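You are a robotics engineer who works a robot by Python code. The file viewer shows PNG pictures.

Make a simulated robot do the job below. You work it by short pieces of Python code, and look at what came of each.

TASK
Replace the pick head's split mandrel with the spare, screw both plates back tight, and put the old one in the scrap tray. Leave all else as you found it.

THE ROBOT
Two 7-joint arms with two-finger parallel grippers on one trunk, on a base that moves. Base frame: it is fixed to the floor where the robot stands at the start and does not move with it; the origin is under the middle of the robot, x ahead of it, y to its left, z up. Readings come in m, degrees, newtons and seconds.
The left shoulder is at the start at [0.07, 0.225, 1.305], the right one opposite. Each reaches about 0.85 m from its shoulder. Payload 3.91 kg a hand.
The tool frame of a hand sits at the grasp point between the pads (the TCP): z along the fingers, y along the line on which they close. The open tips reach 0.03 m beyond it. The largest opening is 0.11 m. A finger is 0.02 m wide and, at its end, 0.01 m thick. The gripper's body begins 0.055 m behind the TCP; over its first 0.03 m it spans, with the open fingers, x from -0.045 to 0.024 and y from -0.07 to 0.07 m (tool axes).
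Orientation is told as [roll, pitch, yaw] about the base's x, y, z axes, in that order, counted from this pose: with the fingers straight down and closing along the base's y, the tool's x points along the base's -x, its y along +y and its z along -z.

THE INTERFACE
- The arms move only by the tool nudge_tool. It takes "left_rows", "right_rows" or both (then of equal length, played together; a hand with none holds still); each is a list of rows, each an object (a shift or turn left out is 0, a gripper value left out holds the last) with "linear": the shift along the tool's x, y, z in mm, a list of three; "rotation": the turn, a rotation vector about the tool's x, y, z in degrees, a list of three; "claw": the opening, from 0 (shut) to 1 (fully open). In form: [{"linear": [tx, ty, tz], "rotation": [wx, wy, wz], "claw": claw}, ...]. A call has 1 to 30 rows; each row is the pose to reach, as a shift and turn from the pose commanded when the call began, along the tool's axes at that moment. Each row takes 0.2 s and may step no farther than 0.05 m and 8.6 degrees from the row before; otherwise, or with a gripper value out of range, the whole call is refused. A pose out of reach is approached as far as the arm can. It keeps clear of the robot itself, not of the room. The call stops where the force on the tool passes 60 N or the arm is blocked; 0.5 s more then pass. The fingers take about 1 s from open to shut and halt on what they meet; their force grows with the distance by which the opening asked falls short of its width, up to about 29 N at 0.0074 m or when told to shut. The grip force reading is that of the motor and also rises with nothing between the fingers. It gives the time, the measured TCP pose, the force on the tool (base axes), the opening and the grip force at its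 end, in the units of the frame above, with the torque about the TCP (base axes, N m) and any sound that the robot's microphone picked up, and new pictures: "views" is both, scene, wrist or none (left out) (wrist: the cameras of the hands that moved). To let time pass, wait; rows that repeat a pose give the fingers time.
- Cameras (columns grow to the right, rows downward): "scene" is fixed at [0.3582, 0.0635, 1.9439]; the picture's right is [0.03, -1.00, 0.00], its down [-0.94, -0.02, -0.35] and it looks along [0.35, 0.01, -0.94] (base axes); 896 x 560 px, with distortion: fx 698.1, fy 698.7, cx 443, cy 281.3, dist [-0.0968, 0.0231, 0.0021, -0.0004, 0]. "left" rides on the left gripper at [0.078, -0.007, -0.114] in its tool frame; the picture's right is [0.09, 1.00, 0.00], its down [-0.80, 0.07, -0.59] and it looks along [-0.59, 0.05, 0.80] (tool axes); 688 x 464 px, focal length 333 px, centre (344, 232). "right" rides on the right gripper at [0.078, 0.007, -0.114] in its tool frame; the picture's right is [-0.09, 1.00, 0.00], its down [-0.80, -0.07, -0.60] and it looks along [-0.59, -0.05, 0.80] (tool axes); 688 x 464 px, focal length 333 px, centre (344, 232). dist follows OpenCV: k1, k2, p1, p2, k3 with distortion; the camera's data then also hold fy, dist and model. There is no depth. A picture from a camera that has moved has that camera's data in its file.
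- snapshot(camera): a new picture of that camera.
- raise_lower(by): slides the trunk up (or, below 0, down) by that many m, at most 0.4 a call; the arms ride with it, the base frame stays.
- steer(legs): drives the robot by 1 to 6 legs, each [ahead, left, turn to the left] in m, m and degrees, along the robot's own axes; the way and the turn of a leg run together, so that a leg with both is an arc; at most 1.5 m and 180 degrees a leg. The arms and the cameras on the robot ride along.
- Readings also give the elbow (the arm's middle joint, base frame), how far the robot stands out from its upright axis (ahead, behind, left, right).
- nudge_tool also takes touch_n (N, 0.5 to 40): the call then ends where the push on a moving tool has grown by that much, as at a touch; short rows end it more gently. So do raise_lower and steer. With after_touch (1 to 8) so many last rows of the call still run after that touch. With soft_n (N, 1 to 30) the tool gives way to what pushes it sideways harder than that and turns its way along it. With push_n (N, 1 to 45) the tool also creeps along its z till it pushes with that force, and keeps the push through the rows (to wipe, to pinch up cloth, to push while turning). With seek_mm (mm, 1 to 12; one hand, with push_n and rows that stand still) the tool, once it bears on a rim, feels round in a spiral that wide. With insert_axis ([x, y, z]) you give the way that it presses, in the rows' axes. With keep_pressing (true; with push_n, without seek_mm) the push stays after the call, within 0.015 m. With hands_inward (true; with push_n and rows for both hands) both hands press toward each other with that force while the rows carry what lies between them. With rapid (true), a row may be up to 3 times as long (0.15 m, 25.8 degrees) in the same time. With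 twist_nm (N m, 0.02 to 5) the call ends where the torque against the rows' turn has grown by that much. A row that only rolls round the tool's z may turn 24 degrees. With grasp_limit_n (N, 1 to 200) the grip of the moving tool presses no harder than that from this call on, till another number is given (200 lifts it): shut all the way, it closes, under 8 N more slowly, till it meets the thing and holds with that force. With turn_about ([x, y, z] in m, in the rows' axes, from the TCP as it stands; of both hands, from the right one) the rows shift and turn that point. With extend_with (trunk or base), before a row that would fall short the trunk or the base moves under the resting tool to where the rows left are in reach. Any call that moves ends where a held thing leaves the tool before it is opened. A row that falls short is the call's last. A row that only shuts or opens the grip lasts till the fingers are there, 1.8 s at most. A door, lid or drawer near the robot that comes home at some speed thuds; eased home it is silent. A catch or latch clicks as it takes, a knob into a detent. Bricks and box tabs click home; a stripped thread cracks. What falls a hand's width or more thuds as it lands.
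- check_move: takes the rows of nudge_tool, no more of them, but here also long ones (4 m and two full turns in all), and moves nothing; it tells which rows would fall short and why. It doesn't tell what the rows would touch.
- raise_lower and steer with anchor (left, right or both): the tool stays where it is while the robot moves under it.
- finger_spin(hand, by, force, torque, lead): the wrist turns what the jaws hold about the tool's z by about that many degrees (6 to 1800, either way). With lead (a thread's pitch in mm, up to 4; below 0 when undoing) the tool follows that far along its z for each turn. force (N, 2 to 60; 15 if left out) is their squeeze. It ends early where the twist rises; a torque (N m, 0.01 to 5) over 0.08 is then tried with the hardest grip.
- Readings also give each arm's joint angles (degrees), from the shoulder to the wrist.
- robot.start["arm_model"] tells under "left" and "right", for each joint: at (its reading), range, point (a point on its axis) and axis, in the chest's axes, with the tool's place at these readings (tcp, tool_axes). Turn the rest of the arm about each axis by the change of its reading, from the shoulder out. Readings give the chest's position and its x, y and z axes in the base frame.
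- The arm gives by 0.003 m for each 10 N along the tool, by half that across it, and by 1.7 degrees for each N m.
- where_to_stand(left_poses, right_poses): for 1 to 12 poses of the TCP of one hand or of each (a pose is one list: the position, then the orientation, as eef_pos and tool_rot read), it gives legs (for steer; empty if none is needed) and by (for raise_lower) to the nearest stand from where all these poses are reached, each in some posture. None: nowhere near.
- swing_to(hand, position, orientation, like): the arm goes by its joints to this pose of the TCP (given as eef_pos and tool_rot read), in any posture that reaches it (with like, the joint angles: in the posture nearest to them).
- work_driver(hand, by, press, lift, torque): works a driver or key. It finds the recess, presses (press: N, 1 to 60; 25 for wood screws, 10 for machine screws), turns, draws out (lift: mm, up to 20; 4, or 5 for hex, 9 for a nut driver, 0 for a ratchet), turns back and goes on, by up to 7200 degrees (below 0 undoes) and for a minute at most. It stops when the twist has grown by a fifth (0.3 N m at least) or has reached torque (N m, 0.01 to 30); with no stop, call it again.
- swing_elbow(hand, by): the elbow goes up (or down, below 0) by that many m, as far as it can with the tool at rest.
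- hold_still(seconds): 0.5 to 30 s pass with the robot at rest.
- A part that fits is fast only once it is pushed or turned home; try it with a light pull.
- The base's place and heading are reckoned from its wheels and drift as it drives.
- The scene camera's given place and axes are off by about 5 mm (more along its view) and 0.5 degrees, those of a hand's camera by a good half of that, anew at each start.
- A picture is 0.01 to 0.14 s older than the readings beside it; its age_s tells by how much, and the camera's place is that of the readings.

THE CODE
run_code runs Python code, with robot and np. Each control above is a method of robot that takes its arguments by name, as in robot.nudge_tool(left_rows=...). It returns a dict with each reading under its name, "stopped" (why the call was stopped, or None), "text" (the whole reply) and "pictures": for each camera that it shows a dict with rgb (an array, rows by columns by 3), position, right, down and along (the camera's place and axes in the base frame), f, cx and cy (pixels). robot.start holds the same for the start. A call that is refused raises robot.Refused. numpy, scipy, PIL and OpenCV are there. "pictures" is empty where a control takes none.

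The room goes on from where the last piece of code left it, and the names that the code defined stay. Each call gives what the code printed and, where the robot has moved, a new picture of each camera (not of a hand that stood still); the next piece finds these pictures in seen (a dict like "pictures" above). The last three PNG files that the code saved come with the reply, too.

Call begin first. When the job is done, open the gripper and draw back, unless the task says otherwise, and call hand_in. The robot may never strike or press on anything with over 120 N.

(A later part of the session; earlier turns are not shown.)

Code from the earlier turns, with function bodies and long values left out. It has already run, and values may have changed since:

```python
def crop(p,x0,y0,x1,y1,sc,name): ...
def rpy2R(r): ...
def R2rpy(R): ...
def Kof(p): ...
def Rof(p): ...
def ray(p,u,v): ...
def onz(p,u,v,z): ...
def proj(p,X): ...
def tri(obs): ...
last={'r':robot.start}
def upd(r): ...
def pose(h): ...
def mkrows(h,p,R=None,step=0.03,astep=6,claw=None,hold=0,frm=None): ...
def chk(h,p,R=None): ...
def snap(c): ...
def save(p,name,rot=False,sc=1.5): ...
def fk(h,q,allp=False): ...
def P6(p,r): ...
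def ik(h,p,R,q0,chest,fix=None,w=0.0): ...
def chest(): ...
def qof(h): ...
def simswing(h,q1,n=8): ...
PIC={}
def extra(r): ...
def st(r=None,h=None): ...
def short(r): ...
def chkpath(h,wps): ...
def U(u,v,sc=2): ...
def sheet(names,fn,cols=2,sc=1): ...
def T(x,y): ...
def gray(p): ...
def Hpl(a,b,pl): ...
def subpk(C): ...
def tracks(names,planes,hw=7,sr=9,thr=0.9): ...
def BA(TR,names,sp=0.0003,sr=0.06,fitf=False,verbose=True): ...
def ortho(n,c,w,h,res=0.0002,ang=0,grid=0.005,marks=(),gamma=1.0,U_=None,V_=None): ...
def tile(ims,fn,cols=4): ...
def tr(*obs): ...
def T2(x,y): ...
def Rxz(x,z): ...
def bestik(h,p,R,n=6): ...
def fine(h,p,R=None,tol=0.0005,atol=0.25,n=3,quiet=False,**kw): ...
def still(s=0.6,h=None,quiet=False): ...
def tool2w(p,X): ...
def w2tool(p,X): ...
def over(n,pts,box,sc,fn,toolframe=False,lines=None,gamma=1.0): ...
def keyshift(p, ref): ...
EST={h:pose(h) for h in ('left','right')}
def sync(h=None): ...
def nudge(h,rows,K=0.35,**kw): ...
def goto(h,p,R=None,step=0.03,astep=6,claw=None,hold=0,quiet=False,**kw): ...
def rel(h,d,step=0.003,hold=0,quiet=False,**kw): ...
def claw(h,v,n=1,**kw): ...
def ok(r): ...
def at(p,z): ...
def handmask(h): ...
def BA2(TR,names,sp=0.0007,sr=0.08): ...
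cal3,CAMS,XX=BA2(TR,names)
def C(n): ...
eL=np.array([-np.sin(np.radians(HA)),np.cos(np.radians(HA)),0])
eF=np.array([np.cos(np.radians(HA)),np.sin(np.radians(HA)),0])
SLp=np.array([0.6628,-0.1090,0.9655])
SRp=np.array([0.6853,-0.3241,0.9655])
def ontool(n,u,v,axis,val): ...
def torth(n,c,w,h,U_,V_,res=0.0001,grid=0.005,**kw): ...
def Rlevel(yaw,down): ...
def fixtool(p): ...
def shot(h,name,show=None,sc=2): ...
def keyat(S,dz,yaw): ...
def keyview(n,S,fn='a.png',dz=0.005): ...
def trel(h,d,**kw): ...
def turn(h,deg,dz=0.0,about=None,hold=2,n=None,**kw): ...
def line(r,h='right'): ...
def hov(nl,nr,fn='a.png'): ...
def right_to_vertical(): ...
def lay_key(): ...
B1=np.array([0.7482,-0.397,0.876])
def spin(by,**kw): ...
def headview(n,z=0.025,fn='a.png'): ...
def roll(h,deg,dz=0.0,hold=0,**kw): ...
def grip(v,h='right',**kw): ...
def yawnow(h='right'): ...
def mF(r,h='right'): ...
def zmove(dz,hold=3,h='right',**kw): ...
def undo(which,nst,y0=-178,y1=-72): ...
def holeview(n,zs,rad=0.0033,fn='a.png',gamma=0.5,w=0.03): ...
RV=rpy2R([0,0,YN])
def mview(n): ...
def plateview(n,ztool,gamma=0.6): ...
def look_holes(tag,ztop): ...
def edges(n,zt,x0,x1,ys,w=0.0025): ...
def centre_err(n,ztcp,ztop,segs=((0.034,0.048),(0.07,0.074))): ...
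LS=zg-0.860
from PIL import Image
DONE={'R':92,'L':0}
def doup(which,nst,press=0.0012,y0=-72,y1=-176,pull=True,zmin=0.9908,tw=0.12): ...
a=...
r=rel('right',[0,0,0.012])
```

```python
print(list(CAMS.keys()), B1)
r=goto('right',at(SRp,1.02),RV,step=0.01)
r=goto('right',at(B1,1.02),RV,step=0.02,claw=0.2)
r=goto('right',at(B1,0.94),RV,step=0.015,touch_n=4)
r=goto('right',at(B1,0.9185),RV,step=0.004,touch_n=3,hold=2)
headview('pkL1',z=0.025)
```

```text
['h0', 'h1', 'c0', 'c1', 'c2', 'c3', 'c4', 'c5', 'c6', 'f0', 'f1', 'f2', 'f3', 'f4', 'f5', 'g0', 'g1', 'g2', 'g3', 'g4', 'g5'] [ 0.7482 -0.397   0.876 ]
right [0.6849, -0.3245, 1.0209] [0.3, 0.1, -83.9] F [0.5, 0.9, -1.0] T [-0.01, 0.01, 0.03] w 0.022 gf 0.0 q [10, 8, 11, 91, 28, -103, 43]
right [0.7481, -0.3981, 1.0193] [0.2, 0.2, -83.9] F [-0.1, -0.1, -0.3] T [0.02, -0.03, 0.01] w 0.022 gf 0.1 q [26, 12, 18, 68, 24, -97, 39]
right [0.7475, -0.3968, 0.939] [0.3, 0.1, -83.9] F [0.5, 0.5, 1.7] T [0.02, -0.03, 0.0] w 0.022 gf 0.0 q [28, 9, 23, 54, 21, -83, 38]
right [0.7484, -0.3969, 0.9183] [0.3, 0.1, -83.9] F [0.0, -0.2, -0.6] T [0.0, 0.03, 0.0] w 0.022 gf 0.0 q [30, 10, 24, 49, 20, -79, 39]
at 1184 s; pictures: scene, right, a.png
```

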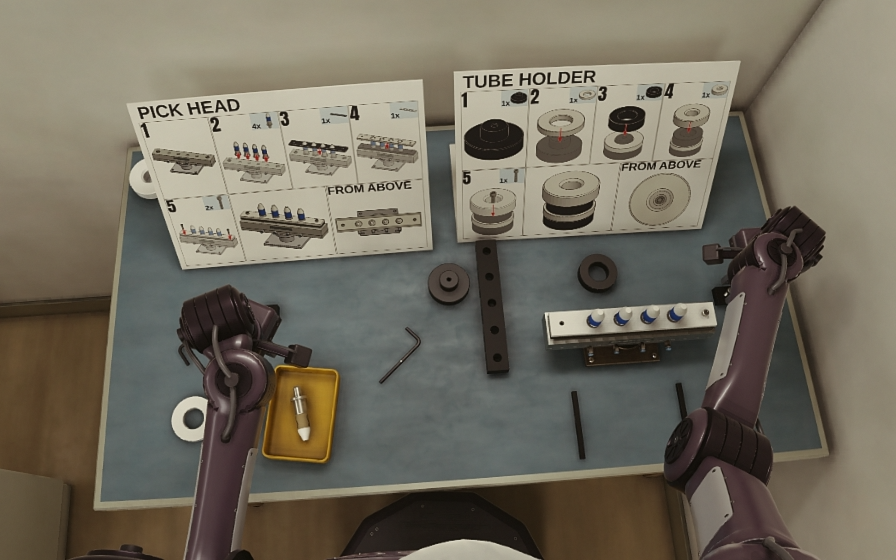

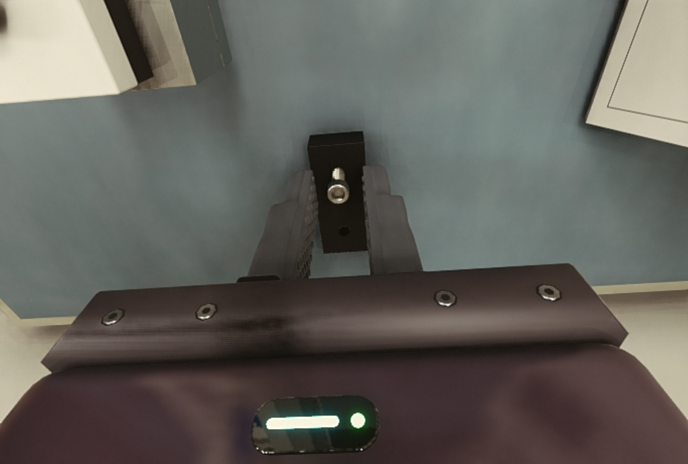

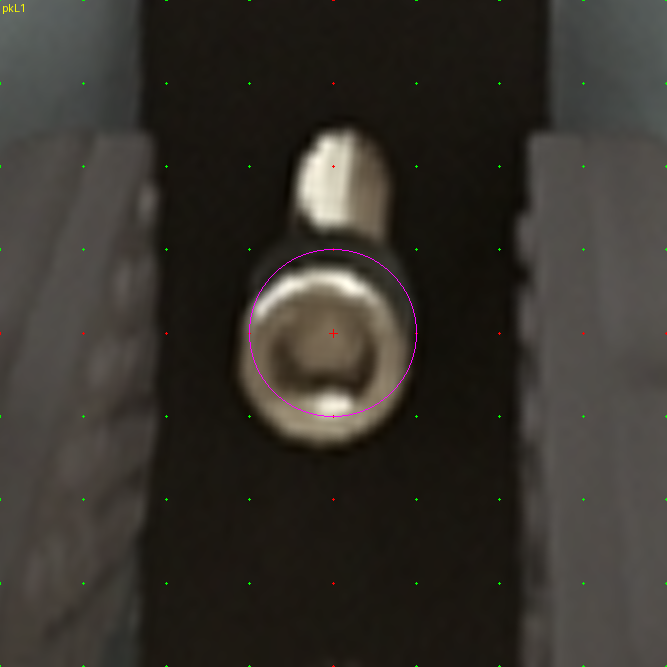

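```python
r=trel('right',[-0.0002,-0.0006,0],hold=2)
i1=headview('pkL2',z=0.0228,fn=None)
r=grip(0,grasp_limit_n=20); st(r,'right')
r=rel('right',[0,0,0.025],step=0.003)
i2=headview('pkL3',z=0.0228,fn=None)
tile([i1,i2],'a.png')
```

```text
right [0.7484, -0.3969, 0.9183] [0.3, 0.1, -83.9] F [-0.2, 0.4, 0.4] T [-0.03, 0.0, -0.01] w 0.022 gf 0.1 q [30, 10, 24, 49, 20, -79, 39]
right [0.7483, -0.3972, 0.9186] [0.0, -0.2, -83.9] F [0.7, 0.0, -0.1] T [-0.01, 0.0, 0.02] w 0.009 gf 16.2 q [30, 10, 24, 49, 20, -79, 39]
right [0.7497, -0.3964, 0.9435] [0.0, -0.2, -83.9] F [-0.1, 0.1, -0.5] T [0.0, 0.04, -0.05] w 0.009 gf 16.3 q [28, 10, 22, 55, 22, -84, 38]
at 1189 s; pictures: scene, right, a.png
```

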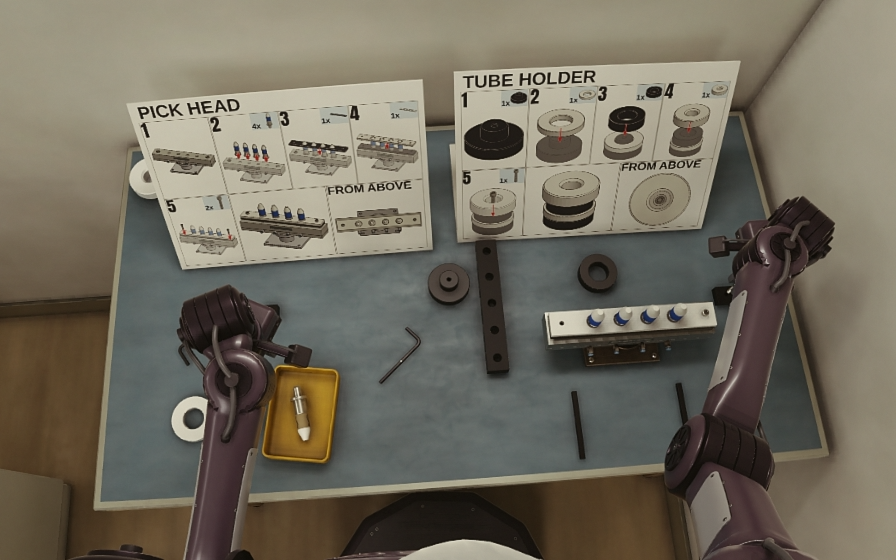

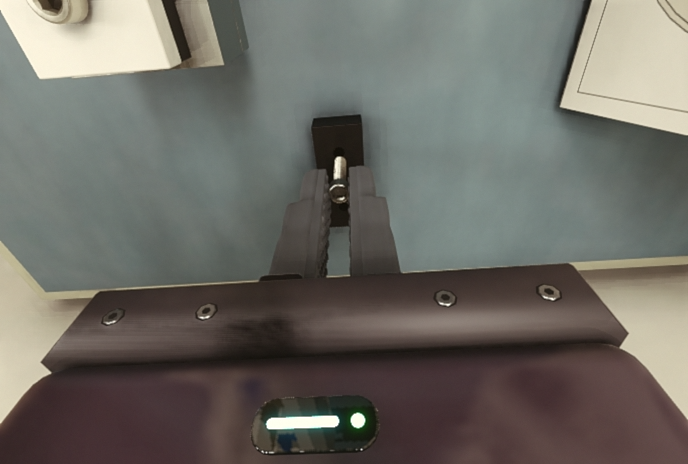

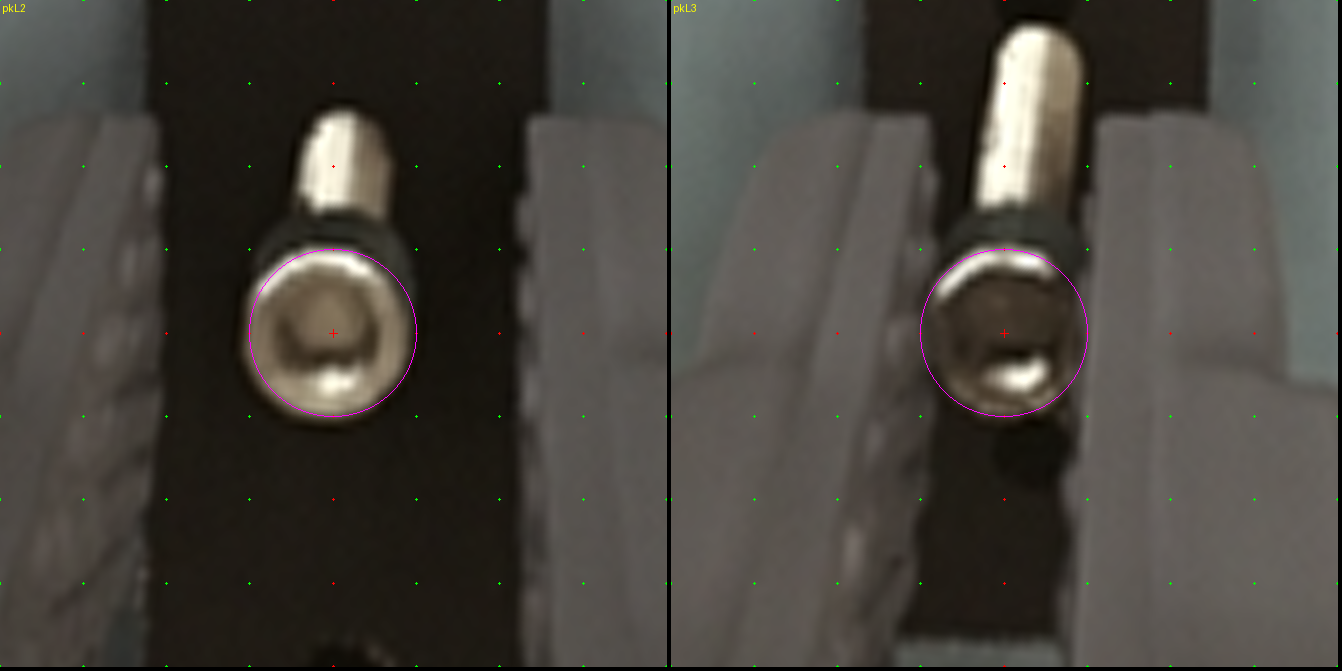

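```python
r=goto('right',at(B1,1.045),RV,step=0.02,quiet=True)
r=goto('right',at(SRp-0.06*eL-0.045*eF,1.045),RV,step=0.025,quiet=True)
r=goto('right',at(SLp-0.045*eF,1.045),RV,step=0.025,quiet=True)
r=goto('right',at(SLp+0.001*eF,1.045),RV,step=0.015,quiet=True)
r=goto('right',at(SLp+0.001*eF,1.03),RV,step=0.005,hold=2)
i1=holeview('hoL1',0.960,fn=None)
i2=torth('hoL1',[0,0,LS],0.03,0.03,[0,1,0],[1,0,0],res=0.00005,marks=[(0,0,0.003)],gamma=0.7)
tile([i1,i2],'a.png')
```

```text
right [0.6647, -0.1089, 1.0289] [-0.2, -0.2, -83.8] F [-0.1, 0.7, -0.2] T [0.01, 0.0, 0.02] w 0.009 gf 16.8 q [6, 7, -20, 101, 30, -107, 75]
depth in tool 0.06952825991091416
at 1199 s; pictures: scene, right, a.png
```

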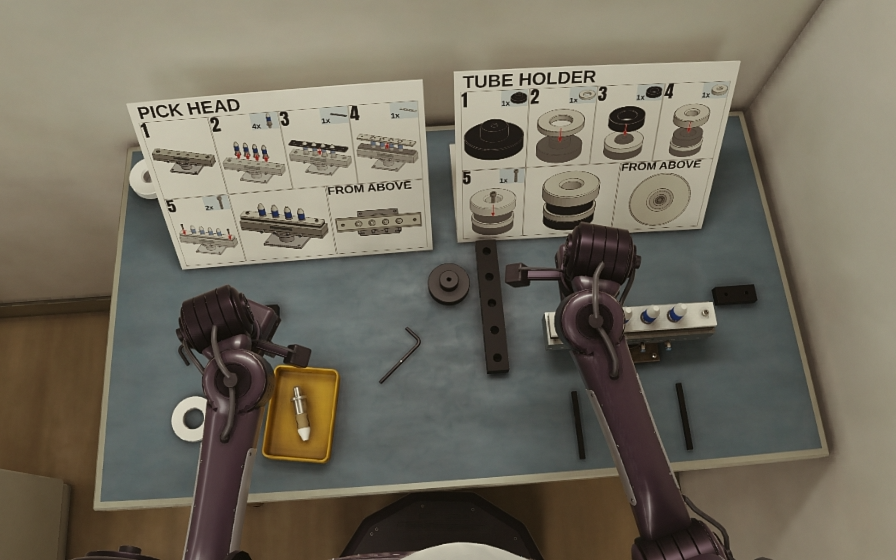

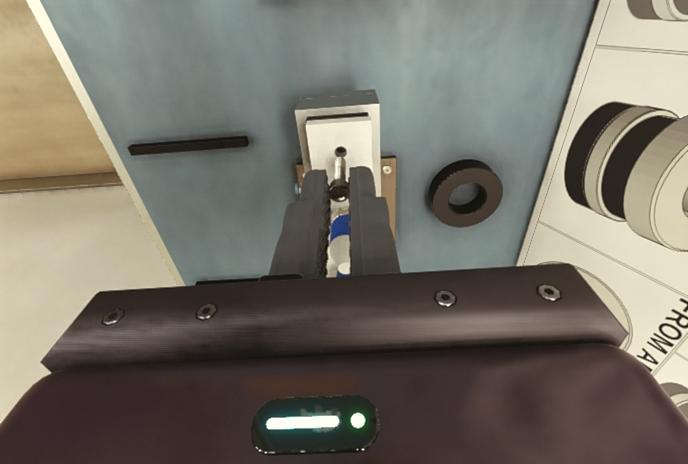

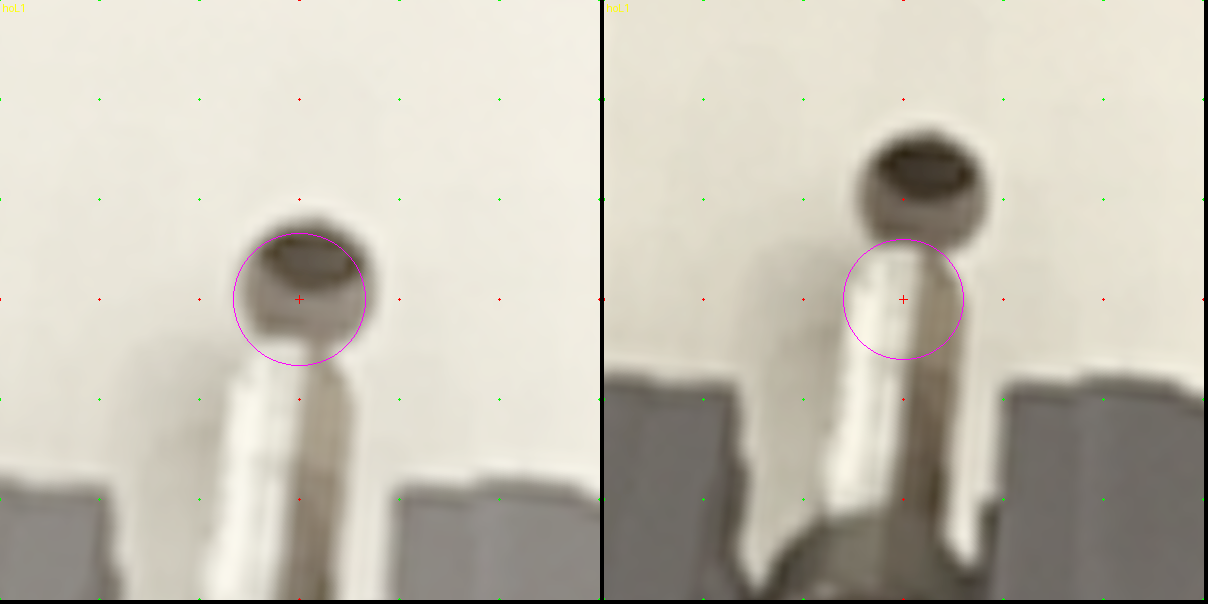

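```python
r=trel('right',[0.0008,0.00055,0.0075],hold=2)
i1=holeview('hoL2',0.960,fn='a.png')
```

```text
right [0.6647, -0.1073, 1.0221] [-0.2, -0.2, -83.8] F [0.2, 0.2, 0.5] T [0.0, -0.02, -0.02] w 0.009 gf 16.3 q [6, 6, -20, 100, 30, -106, 75]
depth in tool 0.061875146058433916
at 1201 s; pictures: scene, right, a.png
```

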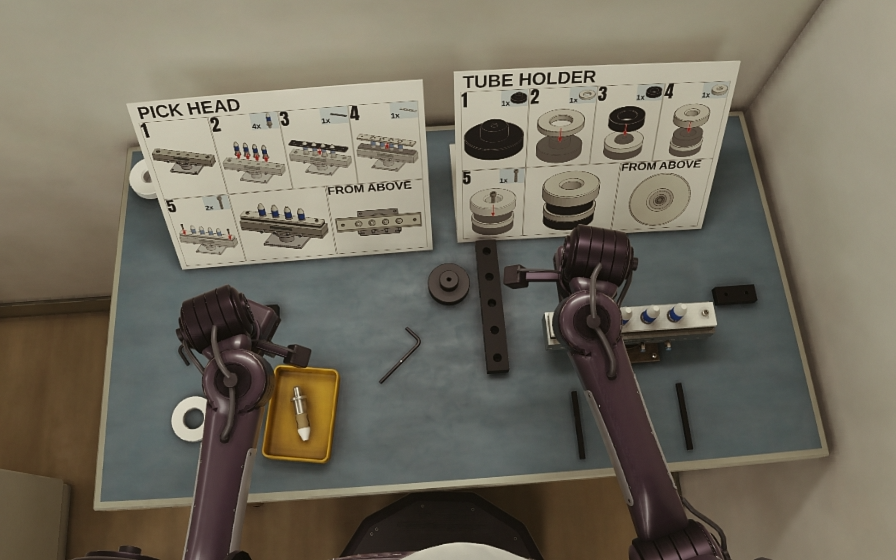

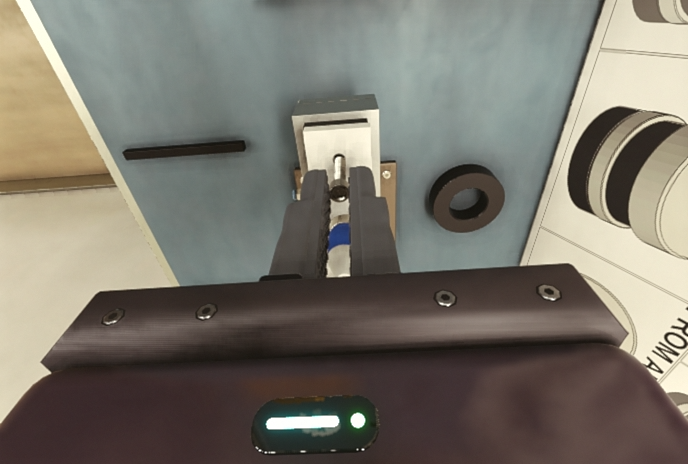

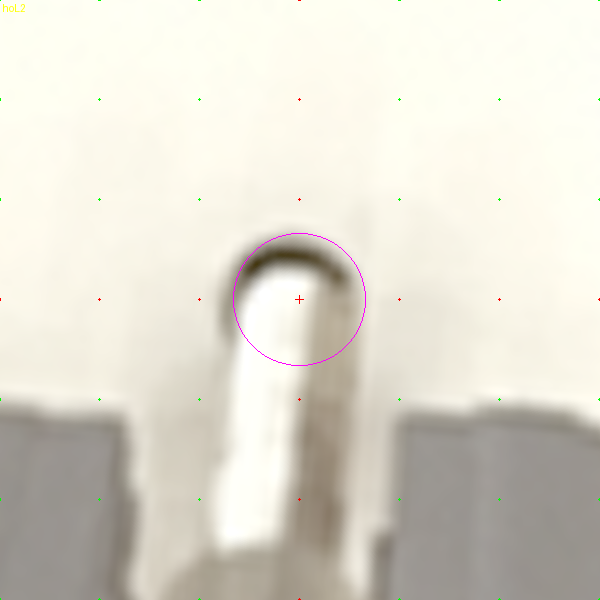

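```python
r=trel('right',[-0.0001,-0.0004,0.001],hold=1,K=0)
r=rel('right',[0,0,-0.0062],step=0.0005,touch_n=2.5,K=0)
i1=holeview('hoL3',0.960,fn='a.png'); print(mF(last['r']),EST['right'][0])
```

```text
right [0.6645, -0.1079, 1.0207] [-0.2, -0.2, -83.8] F [-0.7, -0.2, 0.2] T [0.01, 0.0, -0.04] w 0.009 gf 16.8 q [6, 6, -20, 100, 30, -105, 75]
right [0.6635, -0.1092, 1.0143] [-0.2, -0.2, -83.8] F [-0.2, 0.5, 0.3] T [0.01, 0.0, 0.0] w 0.009 gf 16.6 q [5, 6, -20, 100, 30, -104, 74]
depth in tool 0.054956633177136505
[-0.2  -0.02 -0.41] [ 0.6642 -0.1079  1.0149]
at 1205 s; pictures: scene, right, a.png
```

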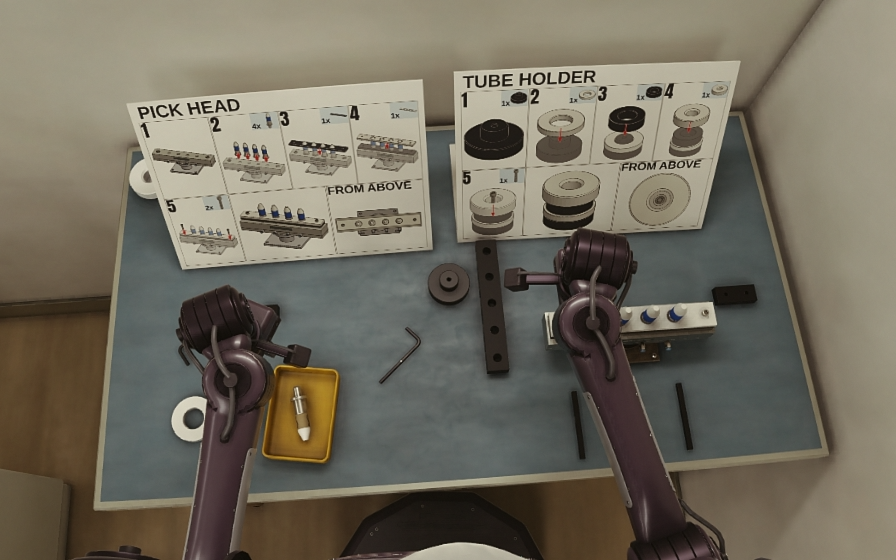

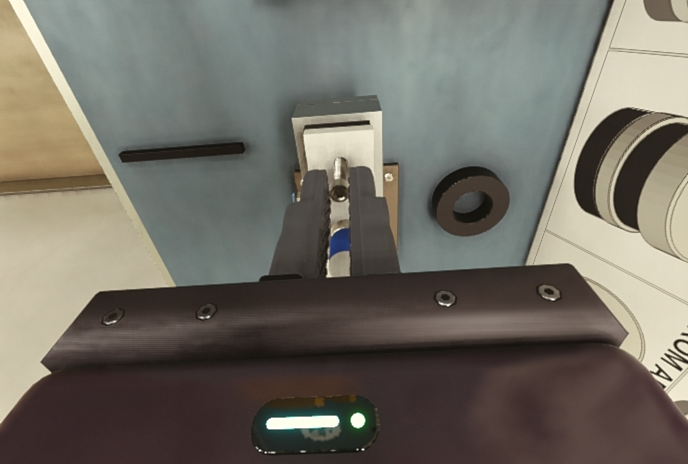

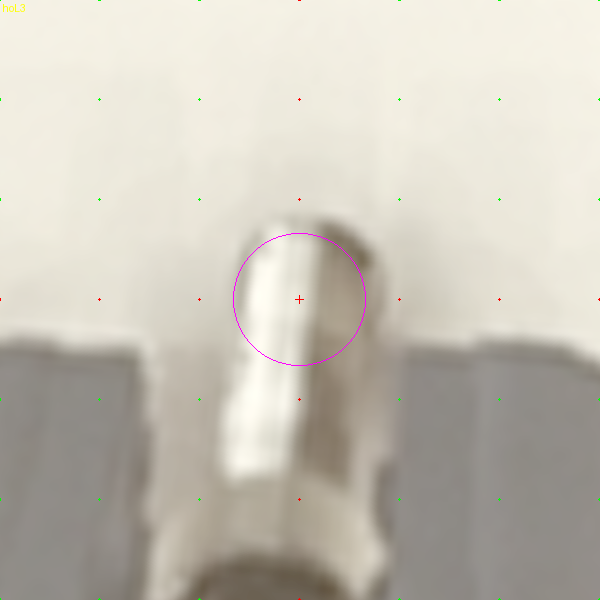

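```python
r=rel('right',-0.0008*eF,hold=3,K=0); print(mF(r))
r=rel('right',[0,0,-0.011],step=0.0005,touch_n=2.5,K=0); print(EST['right'][0])
if not r['stopped']:
    r=rel('right',[0,0,-0.0115],step=0.0005,touch_n=2.5,K=0); print(EST['right'][0])
i1=holeview('hoL4',0.960,fn='a.png'); print(mF(last['r']),EST['right'][0])
```

```text
right [0.663, -0.1094, 1.0139] [-0.2, -0.2, -83.8] F [1.0, 0.3, 0.0] T [0.03, -0.04, 0.0] w 0.009 gf 15.8 q [5, 6, -20, 100, 30, -104, 74]
[-0.09  0.11  0.18]
right [0.6631, -0.1092, 1.0023] [-0.2, -0.2, -83.8] F [0.6, -1.3, -1.5] T [0.03, -0.03, -0.05] w 0.009 gf 15.9 q [4, 5, -19, 98, 30, -102, 74]
[ 0.6634 -0.108   1.0039]
right [0.6631, -0.1094, 0.994] [-0.3, -0.3, -83.8] F [-1.4, -0.8, 0.0] T [-0.09, 0.06, -0.04] w 0.0088 gf 16.3 q [4, 4, -19, 97, 30, -101, 74]
  >> stopped in row 22 (right hand): the force on the tool changed by as much as was asked; the commanded pose now lies on the row's line, as far along as the tool got
[ 0.6631 -0.1094  0.994 ]
depth in tool 0.033636406451225453
[-1.17 -1.26  0.26] [ 0.6631 -0.1094  0.994 ]
at 1216 s; pictures: scene, right, a.png
```

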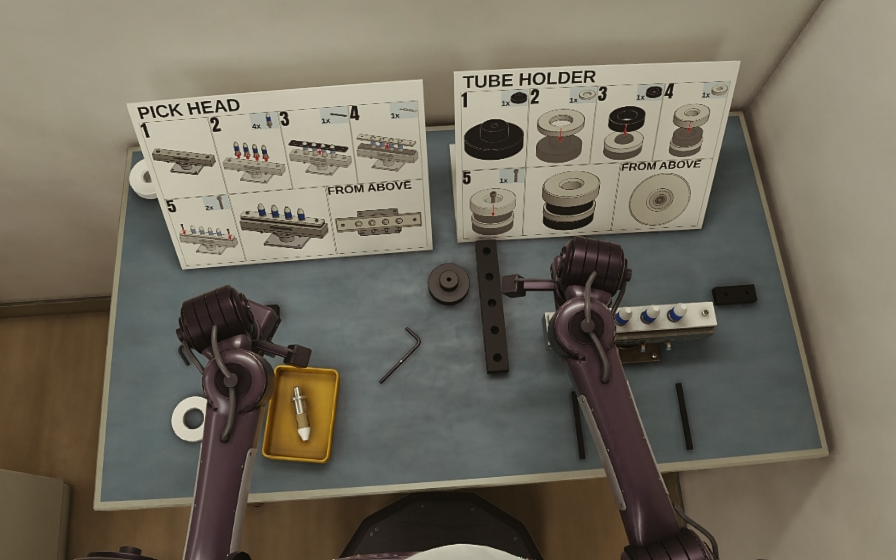

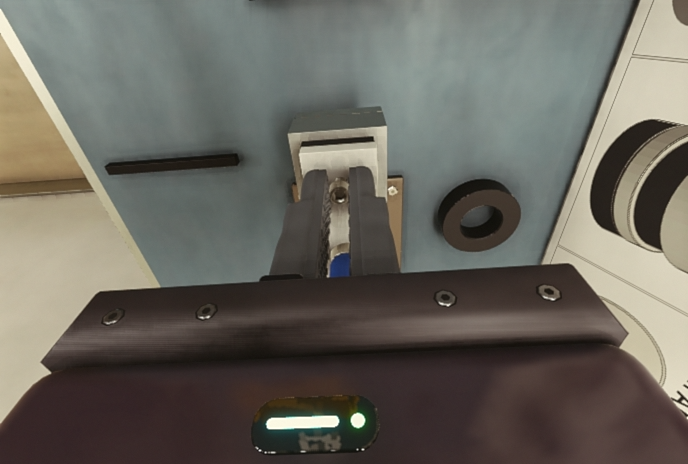

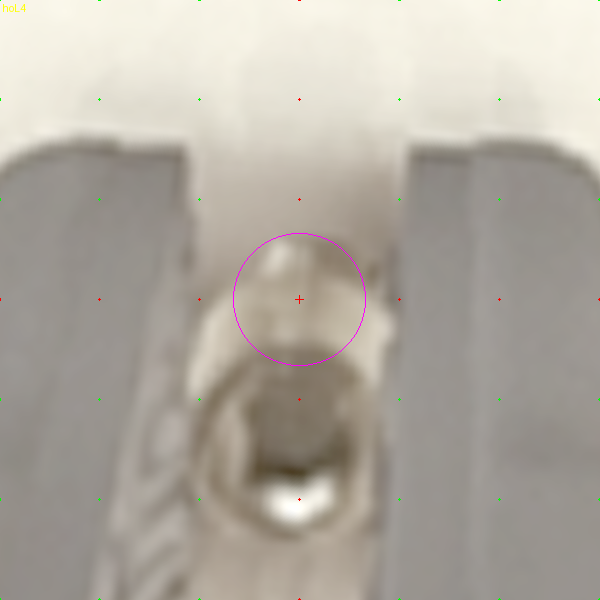

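```python
r=rel('right',[-0.0001,-0.0001,-0.0015],hold=3,K=0); print(mF(r))
r=roll('right',-176-yawnow(),dz=-0.0003,hold=3,twist_nm=0.15); line(r); print(mF(r), EST['right'][0], r['right_eef_pos']); DONE['L']=92
r=zmove(0.0013); print(mF(r))
doup('L',3,pull=False)
for k in range(3):
    r=zmove(0.001); print('up',mF(r), r['right_eef_pos'][2], EST['right'][0])
r=zmove(-0.003); print(mF(r))
```

```text
right [0.6631, -0.1094, 0.994] [-0.2, -0.2, -83.8] F [-0.8, 2.0, 1.4] T [0.0, 0.01, 0.03] w 0.0088 gf 15.9 q [4, 4, -19, 97, 30, -101, 73]
[-0.68  0.64  1.26]
yaw [0.1, 0.1, -176.3] z 0.9917 F [1.7, 0.1, 4.3] T [-0.04, -0.04, 0.0] w 0.0088 
[ 1.55 -0.1   4.36] [ 0.663  -0.1095  0.9922] [0.6639, -0.1097, 0.9917]
[ 2.53 -0.39  2.1 ]
196 w 0.0091 z 0.9917 0.9932 F [ 0.08 -1.03  2.86] Tz 0.0 pull 0 [0.0, -0.1, -176.1]
300 w 0.009 z 0.9914 0.9929 F [ 3.1  -0.44  2.28] Tz -0.01 pull 0 [-0.1, 0.2, -176.3]
404 w 0.0089 z 0.9911 0.9926 F [-0.55  1.06  1.58] Tz 0.03 pull 0 [-0.1, -0.2, -176.1]
up [-0.07  1.72 -0.24] 0.9911 [ 0.6632 -0.1095  0.9936]
up [-0.06  2.93 -3.04] 0.9911 [ 0.6632 -0.1095  0.9946]
up [ 0.34  2.63 -5.62] 0.9911 [ 0.6632 -0.1095  0.9956]
[-0.4   0.44 -0.16]
at 1249 s; pictures: scene, right
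```

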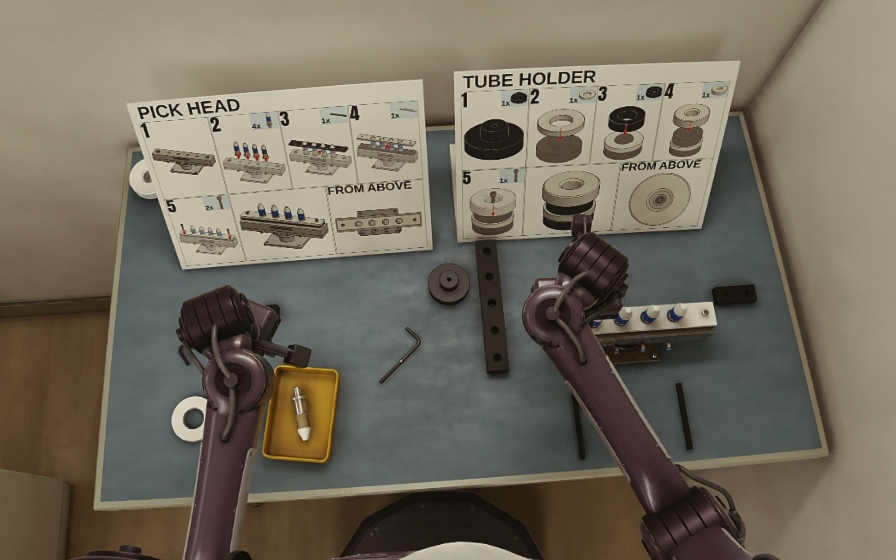

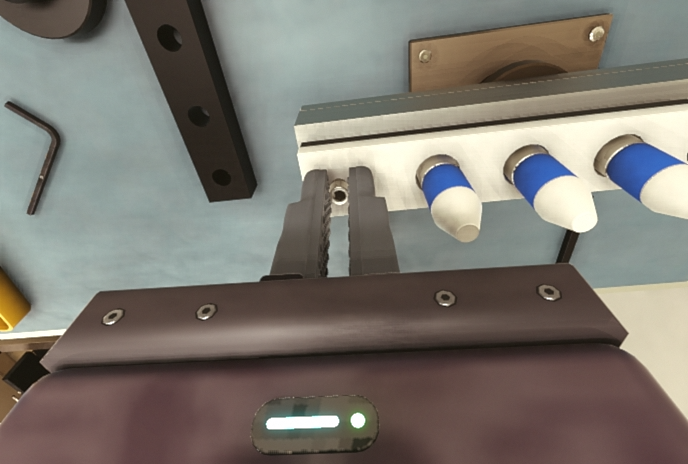

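```python
print(doup('L',16,press=0.0,pull=False,zmin=0.9918,tw=0.1))
```

```text
508 w 0.0089 z 0.9916 0.9923 F [ 2.87 -0.03  0.02] Tz 0.02 pull 0 [-0.2, 0.2, -176.4]
612 w 0.0092 z 0.9922 0.9921 F [ 0.16 -1.42  2.82] Tz 0.02 pull 0 [-0.1, -0.2, -176.2]
716 w 0.0089 z 0.991 0.9921 F [-0.13  2.07  0.01] Tz -0.02 pull 0 [-0.3, 0.1, -176.1]
820 w 0.0089 z 0.9917 0.9921 F [-0.82 -1.03  2.59] Tz 0.02 pull 0 [-0.1, -0.4, -175.8]
924 w 0.009 z 0.9922 0.9921 F [-0.19 -0.91  2.68] Tz 0.01 pull 0 [0.2, -0.1, -176.3]
1028 w 0.0092 z 0.9905 0.9921 F [-1.74  0.92  3.12] Tz -0.02 pull 0 [-0.2, 0.0, -176.3]
1132 w 0.0087 z 0.9914 0.9921 F [-0.2  -0.66  0.22] Tz 0.03 pull 0 [0.0, -0.2, -176.0]
1236 w 0.009 z 0.9901 0.992 F [ 1.89 -0.26 -0.3 ] Tz -0.01 pull 0 [-0.2, 0.0, -176.2]
1340 w 0.009 z 0.9907 0.992 F [ 1.25 -0.39  0.01] Tz -0.02 pull 0 [-0.1, 0.2, -176.0]
1444 w 0.0091 z 0.9906 0.992 F [ 0.1  -0.6   3.06] Tz -0.01 pull 0 [-0.1, -0.4, -176.2]
1548 w 0.0085 z 0.9912 0.992 F [-0.46  1.6   0.11] Tz -0.03 pull 0 [-0.1, -0.3, -175.9]
1652 w 0.0088 z 0.9907 0.992 F [ 2.37 -0.2   2.3 ] Tz -0.03 pull 0 [0.1, -0.2, -176.3]
1756 w 0.0092 z 0.9919 0.992 F [-3.11 -1.32  2.56] Tz 0.02 pull 0 [-0.2, 0.0, -176.3]
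1860 w 0.0091 z 0.9917 0.992 F [ 0.04 -0.4  -0.14] Tz 0.05 pull 0 [0.0, -0.1, -175.9]
1964 w 0.0086 z 0.99 0.992 F [ 0.02 -0.47  1.96] Tz -0.01 pull 0 [0.1, -0.2, -175.9]
2068 w 0.0087 z 0.9912 0.992 F [ 0.05 -1.04  0.11] Tz -0.04 pull 0 [0.2, -0.2, -175.9]
None
at 1374 s; pictures: scene
```

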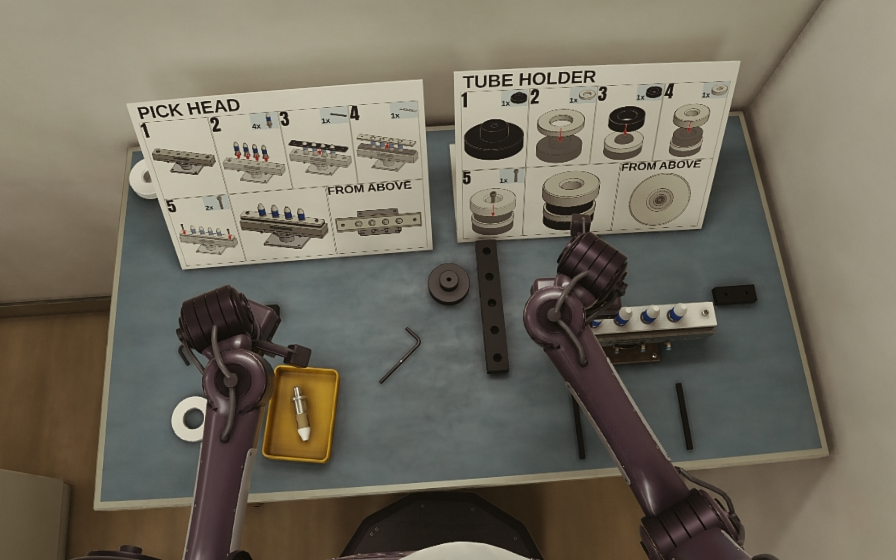

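```python
def mT(n=8,h='right'):
    T=[];F=[]
    for i in range(n):
        r=nudge(h,[{'linear':[0,0,0]}],K=0); T.append(r[h+'_wrist_torque']); F.append(r[h+'_force'])
    return np.round(np.mean(T,0),3),np.round(np.mean(F,0),2)
print(mT())
for k in range(2):
    print(doup('L',1,press=0.0,pull=False,zmin=0.9918,tw=0.1)); print(mT())
r=grip(0.2)
r=rel('right',[0,0,0.01]); r=rel('right',[0.03,0,0]); still(0.5,quiet=True); p=shot('right','seatL1')
i1=ortho('seatL1',SLp+[0,0,0.0],0.04,0.03,0.00005,U_=-eL,V_=[0,0,1],grid=0.005)
i1.save('a.png')
```

```text
(array([-0.025, -0.085, -0.008]), array([ 2.41, -0.6 ,  0.15]))
2172 w 0.0082 z 0.9916 0.992 F [-0.17 -0.13 -0.13] Tz 0.02 pull 0 [-0.3, 0.2, -176.0]
None
(array([-0.002,  0.01 , -0.009]), array([-0.33, -0.36,  0.04]))
2276 w 0.0084 z 0.9906 0.992 F [-0.08 -0.89  1.61] Tz -0.01 pull 0 [-0.1, -0.2, -176.3]
None
(array([-0.019,  0.009, -0.017]), array([-0.3 , -0.54,  0.35]))
right [0.6625, -0.1091, 1.0011] [-0.2, -0.3, -176.2] F [0.7, -0.1, 0.5] T [0.01, 0.0, -0.01] w 0.0222 gf 0.0 q [13, 12, -34, 92, 69, -108, 140]
right [0.6929, -0.1078, 1.002] [-0.2, -0.3, -176.2] F [-0.1, -0.2, 0.6] T [-0.01, -0.03, -0.02] w 0.0222 gf 0.1 q [17, 8, -30, 85, 67, -106, 138]
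at 1405 s; pictures: scene, right, a.png
```

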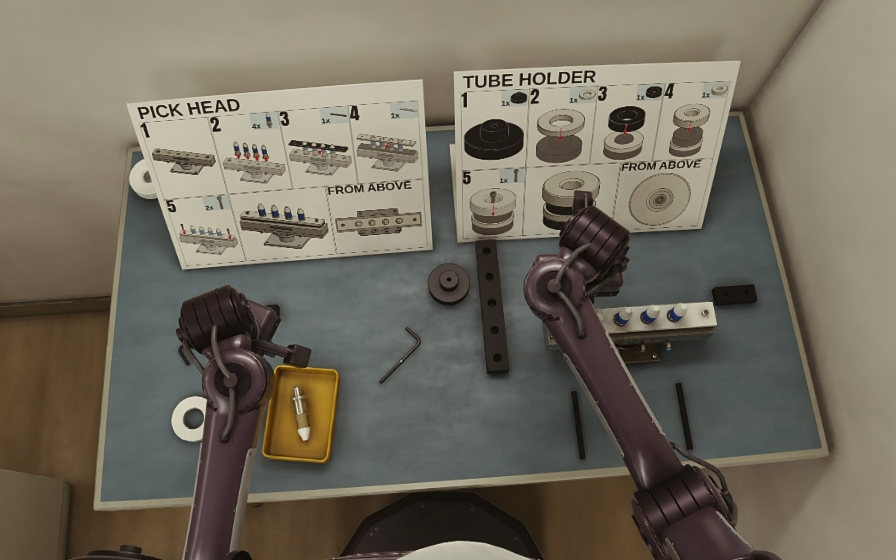

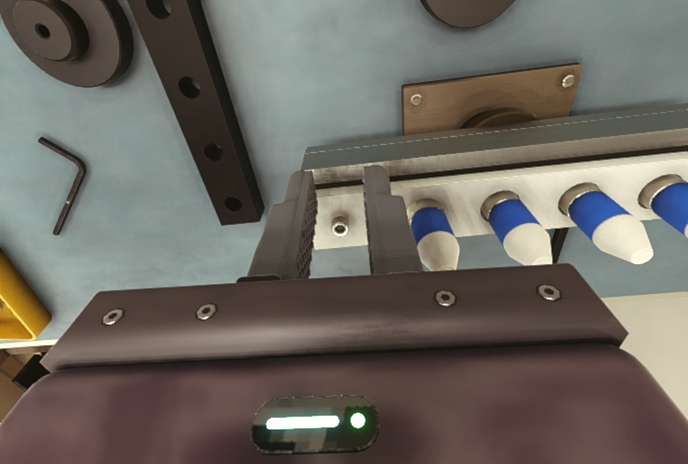

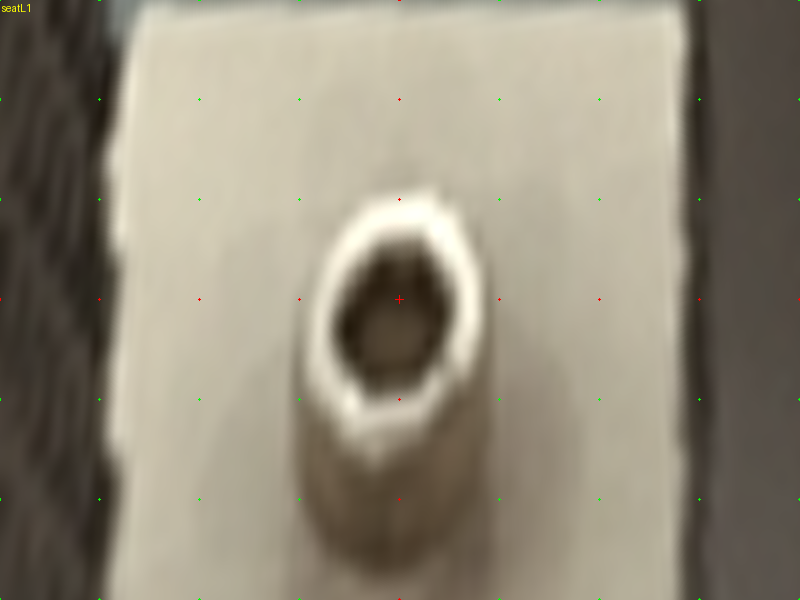

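```python
r=goto('right',at(SLp+0.02*eF,1.05),rpy2R([0,0,-170]),step=0.015,quiet=True)
r=goto('right',at(SRp,1.05),rpy2R([0,0,-90]),step=0.02,quiet=True)
r=goto('right',at(SRp+[0,0.001,0],1.005),RV,step=0.01,touch_n=4,quiet=True)
r=goto('right',at(SRp+[0,0.001,0],0.9925),RV,step=0.002,touch_n=3,hold=2)
headview('hdR5',z=0.025)
```

```text
right [0.6863, -0.3239, 0.9924] [0.1, -0.1, -83.9] F [-0.3, -0.3, 0.1] T [-0.01, -0.01, -0.02] w 0.0222 gf 0.1 q [10, 6, 14, 88, 23, -99, 46]
at 1414 s; pictures: scene, right, a.png
```

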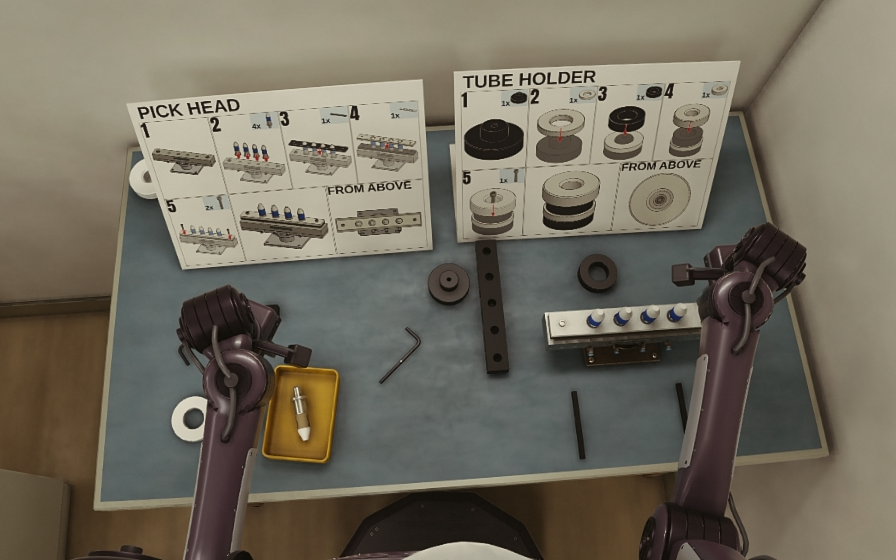

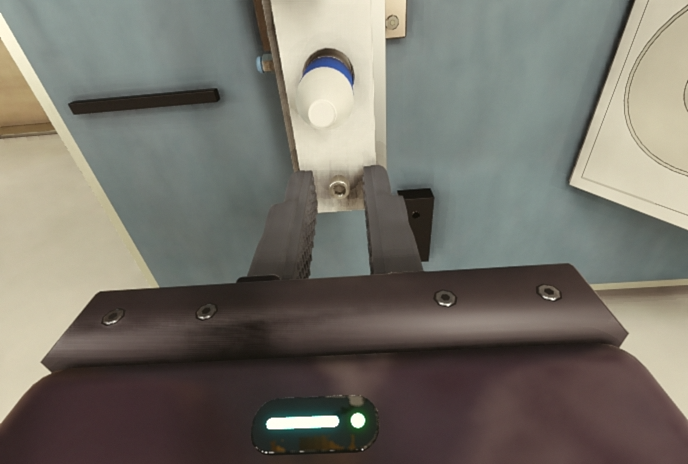

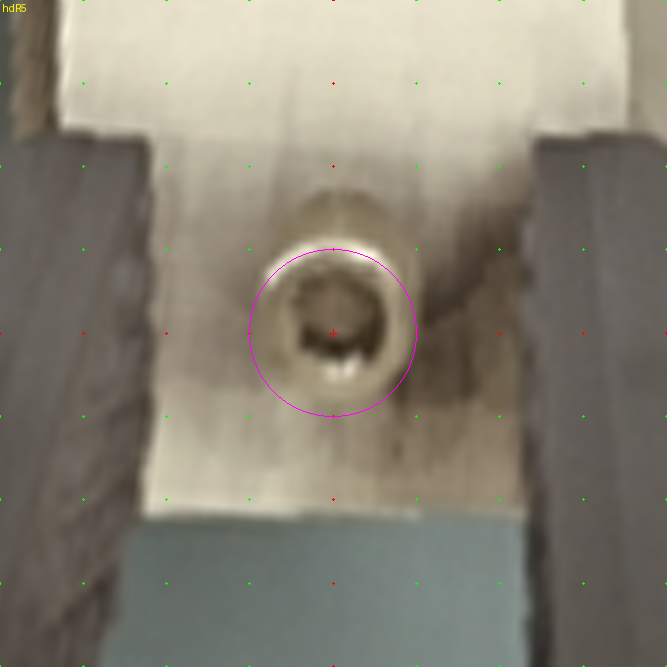

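```python
print(EST['right'][0])
r=trel('right',[0.0005,0.0002,0.001],hold=1,K=0)
print(doup('R',9,press=0.0,pull=False,zmin=0.9912,tw=0.1)); print(mT())
r=grip(0.2)
r=rel('right',[0,0,0.01]); r=rel('right',[0.03,0,0]); still(0.5,quiet=True); p=shot('right','seatR1')
i1=ortho('seatR1',SRp+[0,0,0.0],0.04,0.03,0.00005,U_=-eL,V_=[0,0,1],grid=0.005)
i1.save('a.png')
```

```text
[ 0.6856 -0.3234  0.9925]
right [0.6862, -0.324, 0.9926] [0.1, -0.1, -83.9] F [0.0, 0.4, 0.2] T [0.01, -0.01, 0.02] w 0.0222 gf 0.1 q [10, 6, 14, 88, 24, -99, 46]
1236 w 0.0087 z 0.9913 0.9915 F [-0.07  1.57 -0.35] Tz -0.02 pull 0 [-0.1, 0.1, -176.1]
1340 w 0.0088 z 0.9917 0.9915 F [ 3.05 -1.16 -0.05] Tz 0.02 pull 0 [0.1, 0.3, -176.2]
1444 w 0.0093 z 0.9916 0.9915 F [ 2.36 -3.05  1.99] Tz 0.01 pull 0 [0.4, 0.1, -176.3]
1548 w 0.0089 z 0.9922 0.9915 F [-0.14 -1.45  0.07] Tz -0.02 pull 0 [0.1, -0.1, -175.9]
1652 w 0.0086 z 0.9922 0.9915 F [-0.33 -1.8   0.25] Tz 0.0 pull 0 [0.1, -0.2, -175.9]
1756 w 0.0092 z 0.9915 0.9915 F [-0.36 -1.41 -0.12] Tz -0.04 pull 0 [0.0, 0.2, -176.0]
1860 w 0.009 z 0.9918 0.9915 F [ 1.65 -0.82 -0.37] Tz -0.02 pull 0 [0.0, 0.1, -176.2]
1964 w 0.0085 z 0.992 0.9915 F [ 1.45 -1.79  0.42] Tz 0.05 pull 0 [0.3, 0.2, -176.2]
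stop stopped in row 5 (right hand): the torque grew by the amount asked; the commanded pose is now the measured one
yaw [-0.1, 0.0, -106.1] z 0.9914 F [0.1, -1.8, 0.2] T [-0.01, 0.0, 0.01] w 0.0077 stopped in row 5 (right hand): the torque grew by the amount asked; the commanded pose is now the measured one
  >> stopped in row 5 (right hand): the torque grew by the amount asked; the commanded pose is now the measured one
stop
(array([-0.05 ,  0.006,  0.034]), array([-0.36, -2.16, -0.24]))
right [0.6863, -0.3257, 1.0024] [-0.1, 0.0, -106.1] F [0.6, 0.1, -0.2] T [0.03, 0.0, 0.03] w 0.0217 gf 0.1 q [10, 9, 9, 87, 37, -101, 59]
right [0.7159, -0.3232, 1.0022] [-0.1, 0.0, -106.1] F [0.3, 0.1, 0.0] T [-0.01, 0.0, -0.02] w 0.0217 gf 0.0 q [16, 8, 8, 80, 36, -100, 60]
at 1492 s; pictures: scene, right, a.png
```

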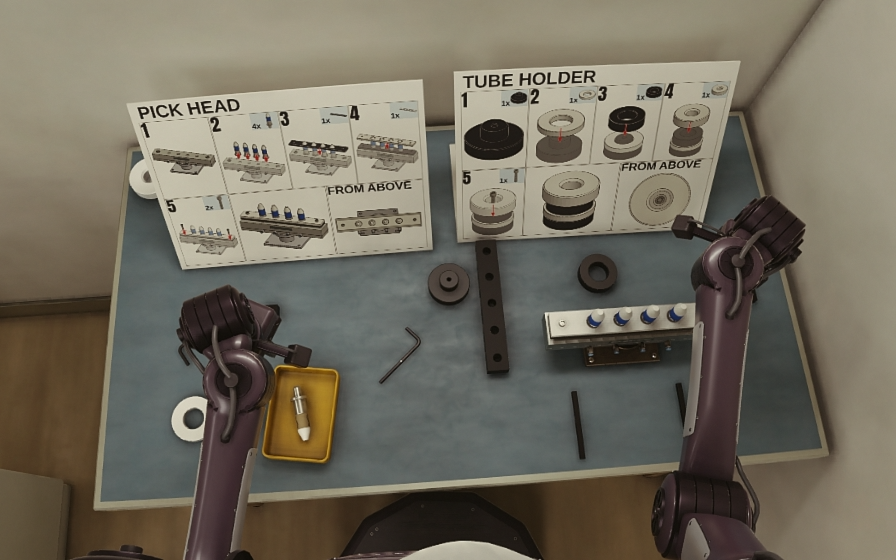

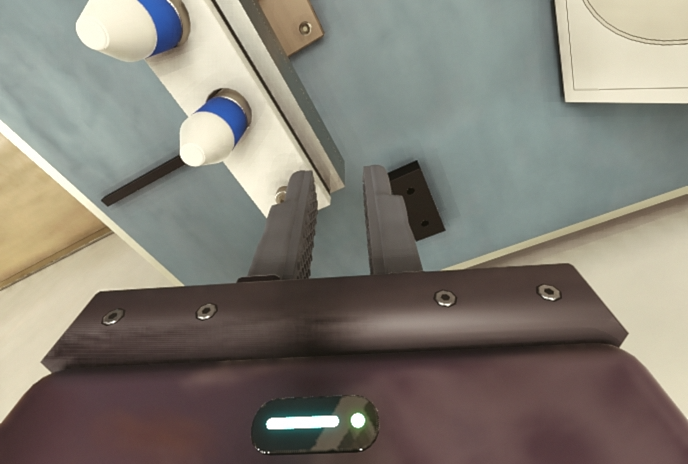

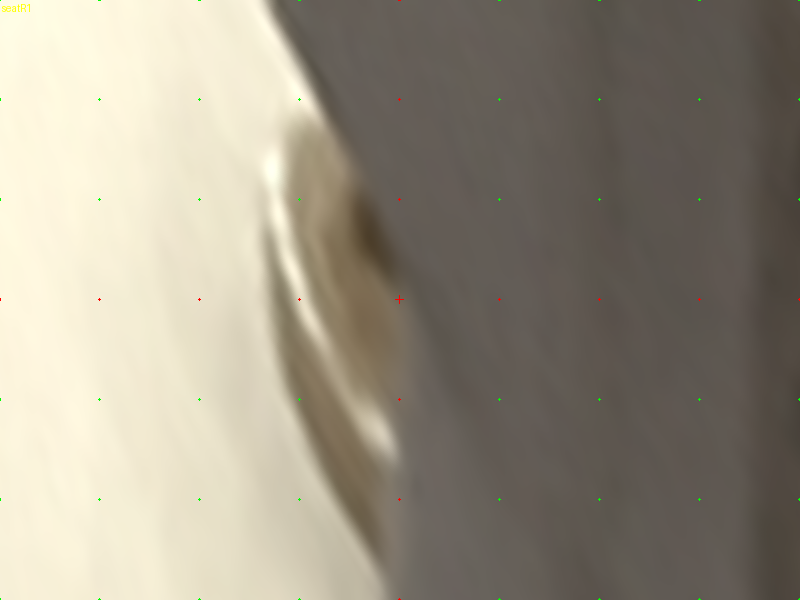

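```python
r=goto('right',at(SRp+0.03*eF,1.047),RV,step=0.015,quiet=True)
look_holes('hx1',0.9655)
ims=[ortho('hx1'+nm,at(S,0.9655),0.014,0.014,0.000025,ang=0,gamma=g,grid=0.002) for g in (1.0,) for S,nm in ((SLp,'L'),(SRp,'R'))]
tile(ims,'b.png')
```

```text
at 1507 s; pictures: scene, right, a.png, b.png
```

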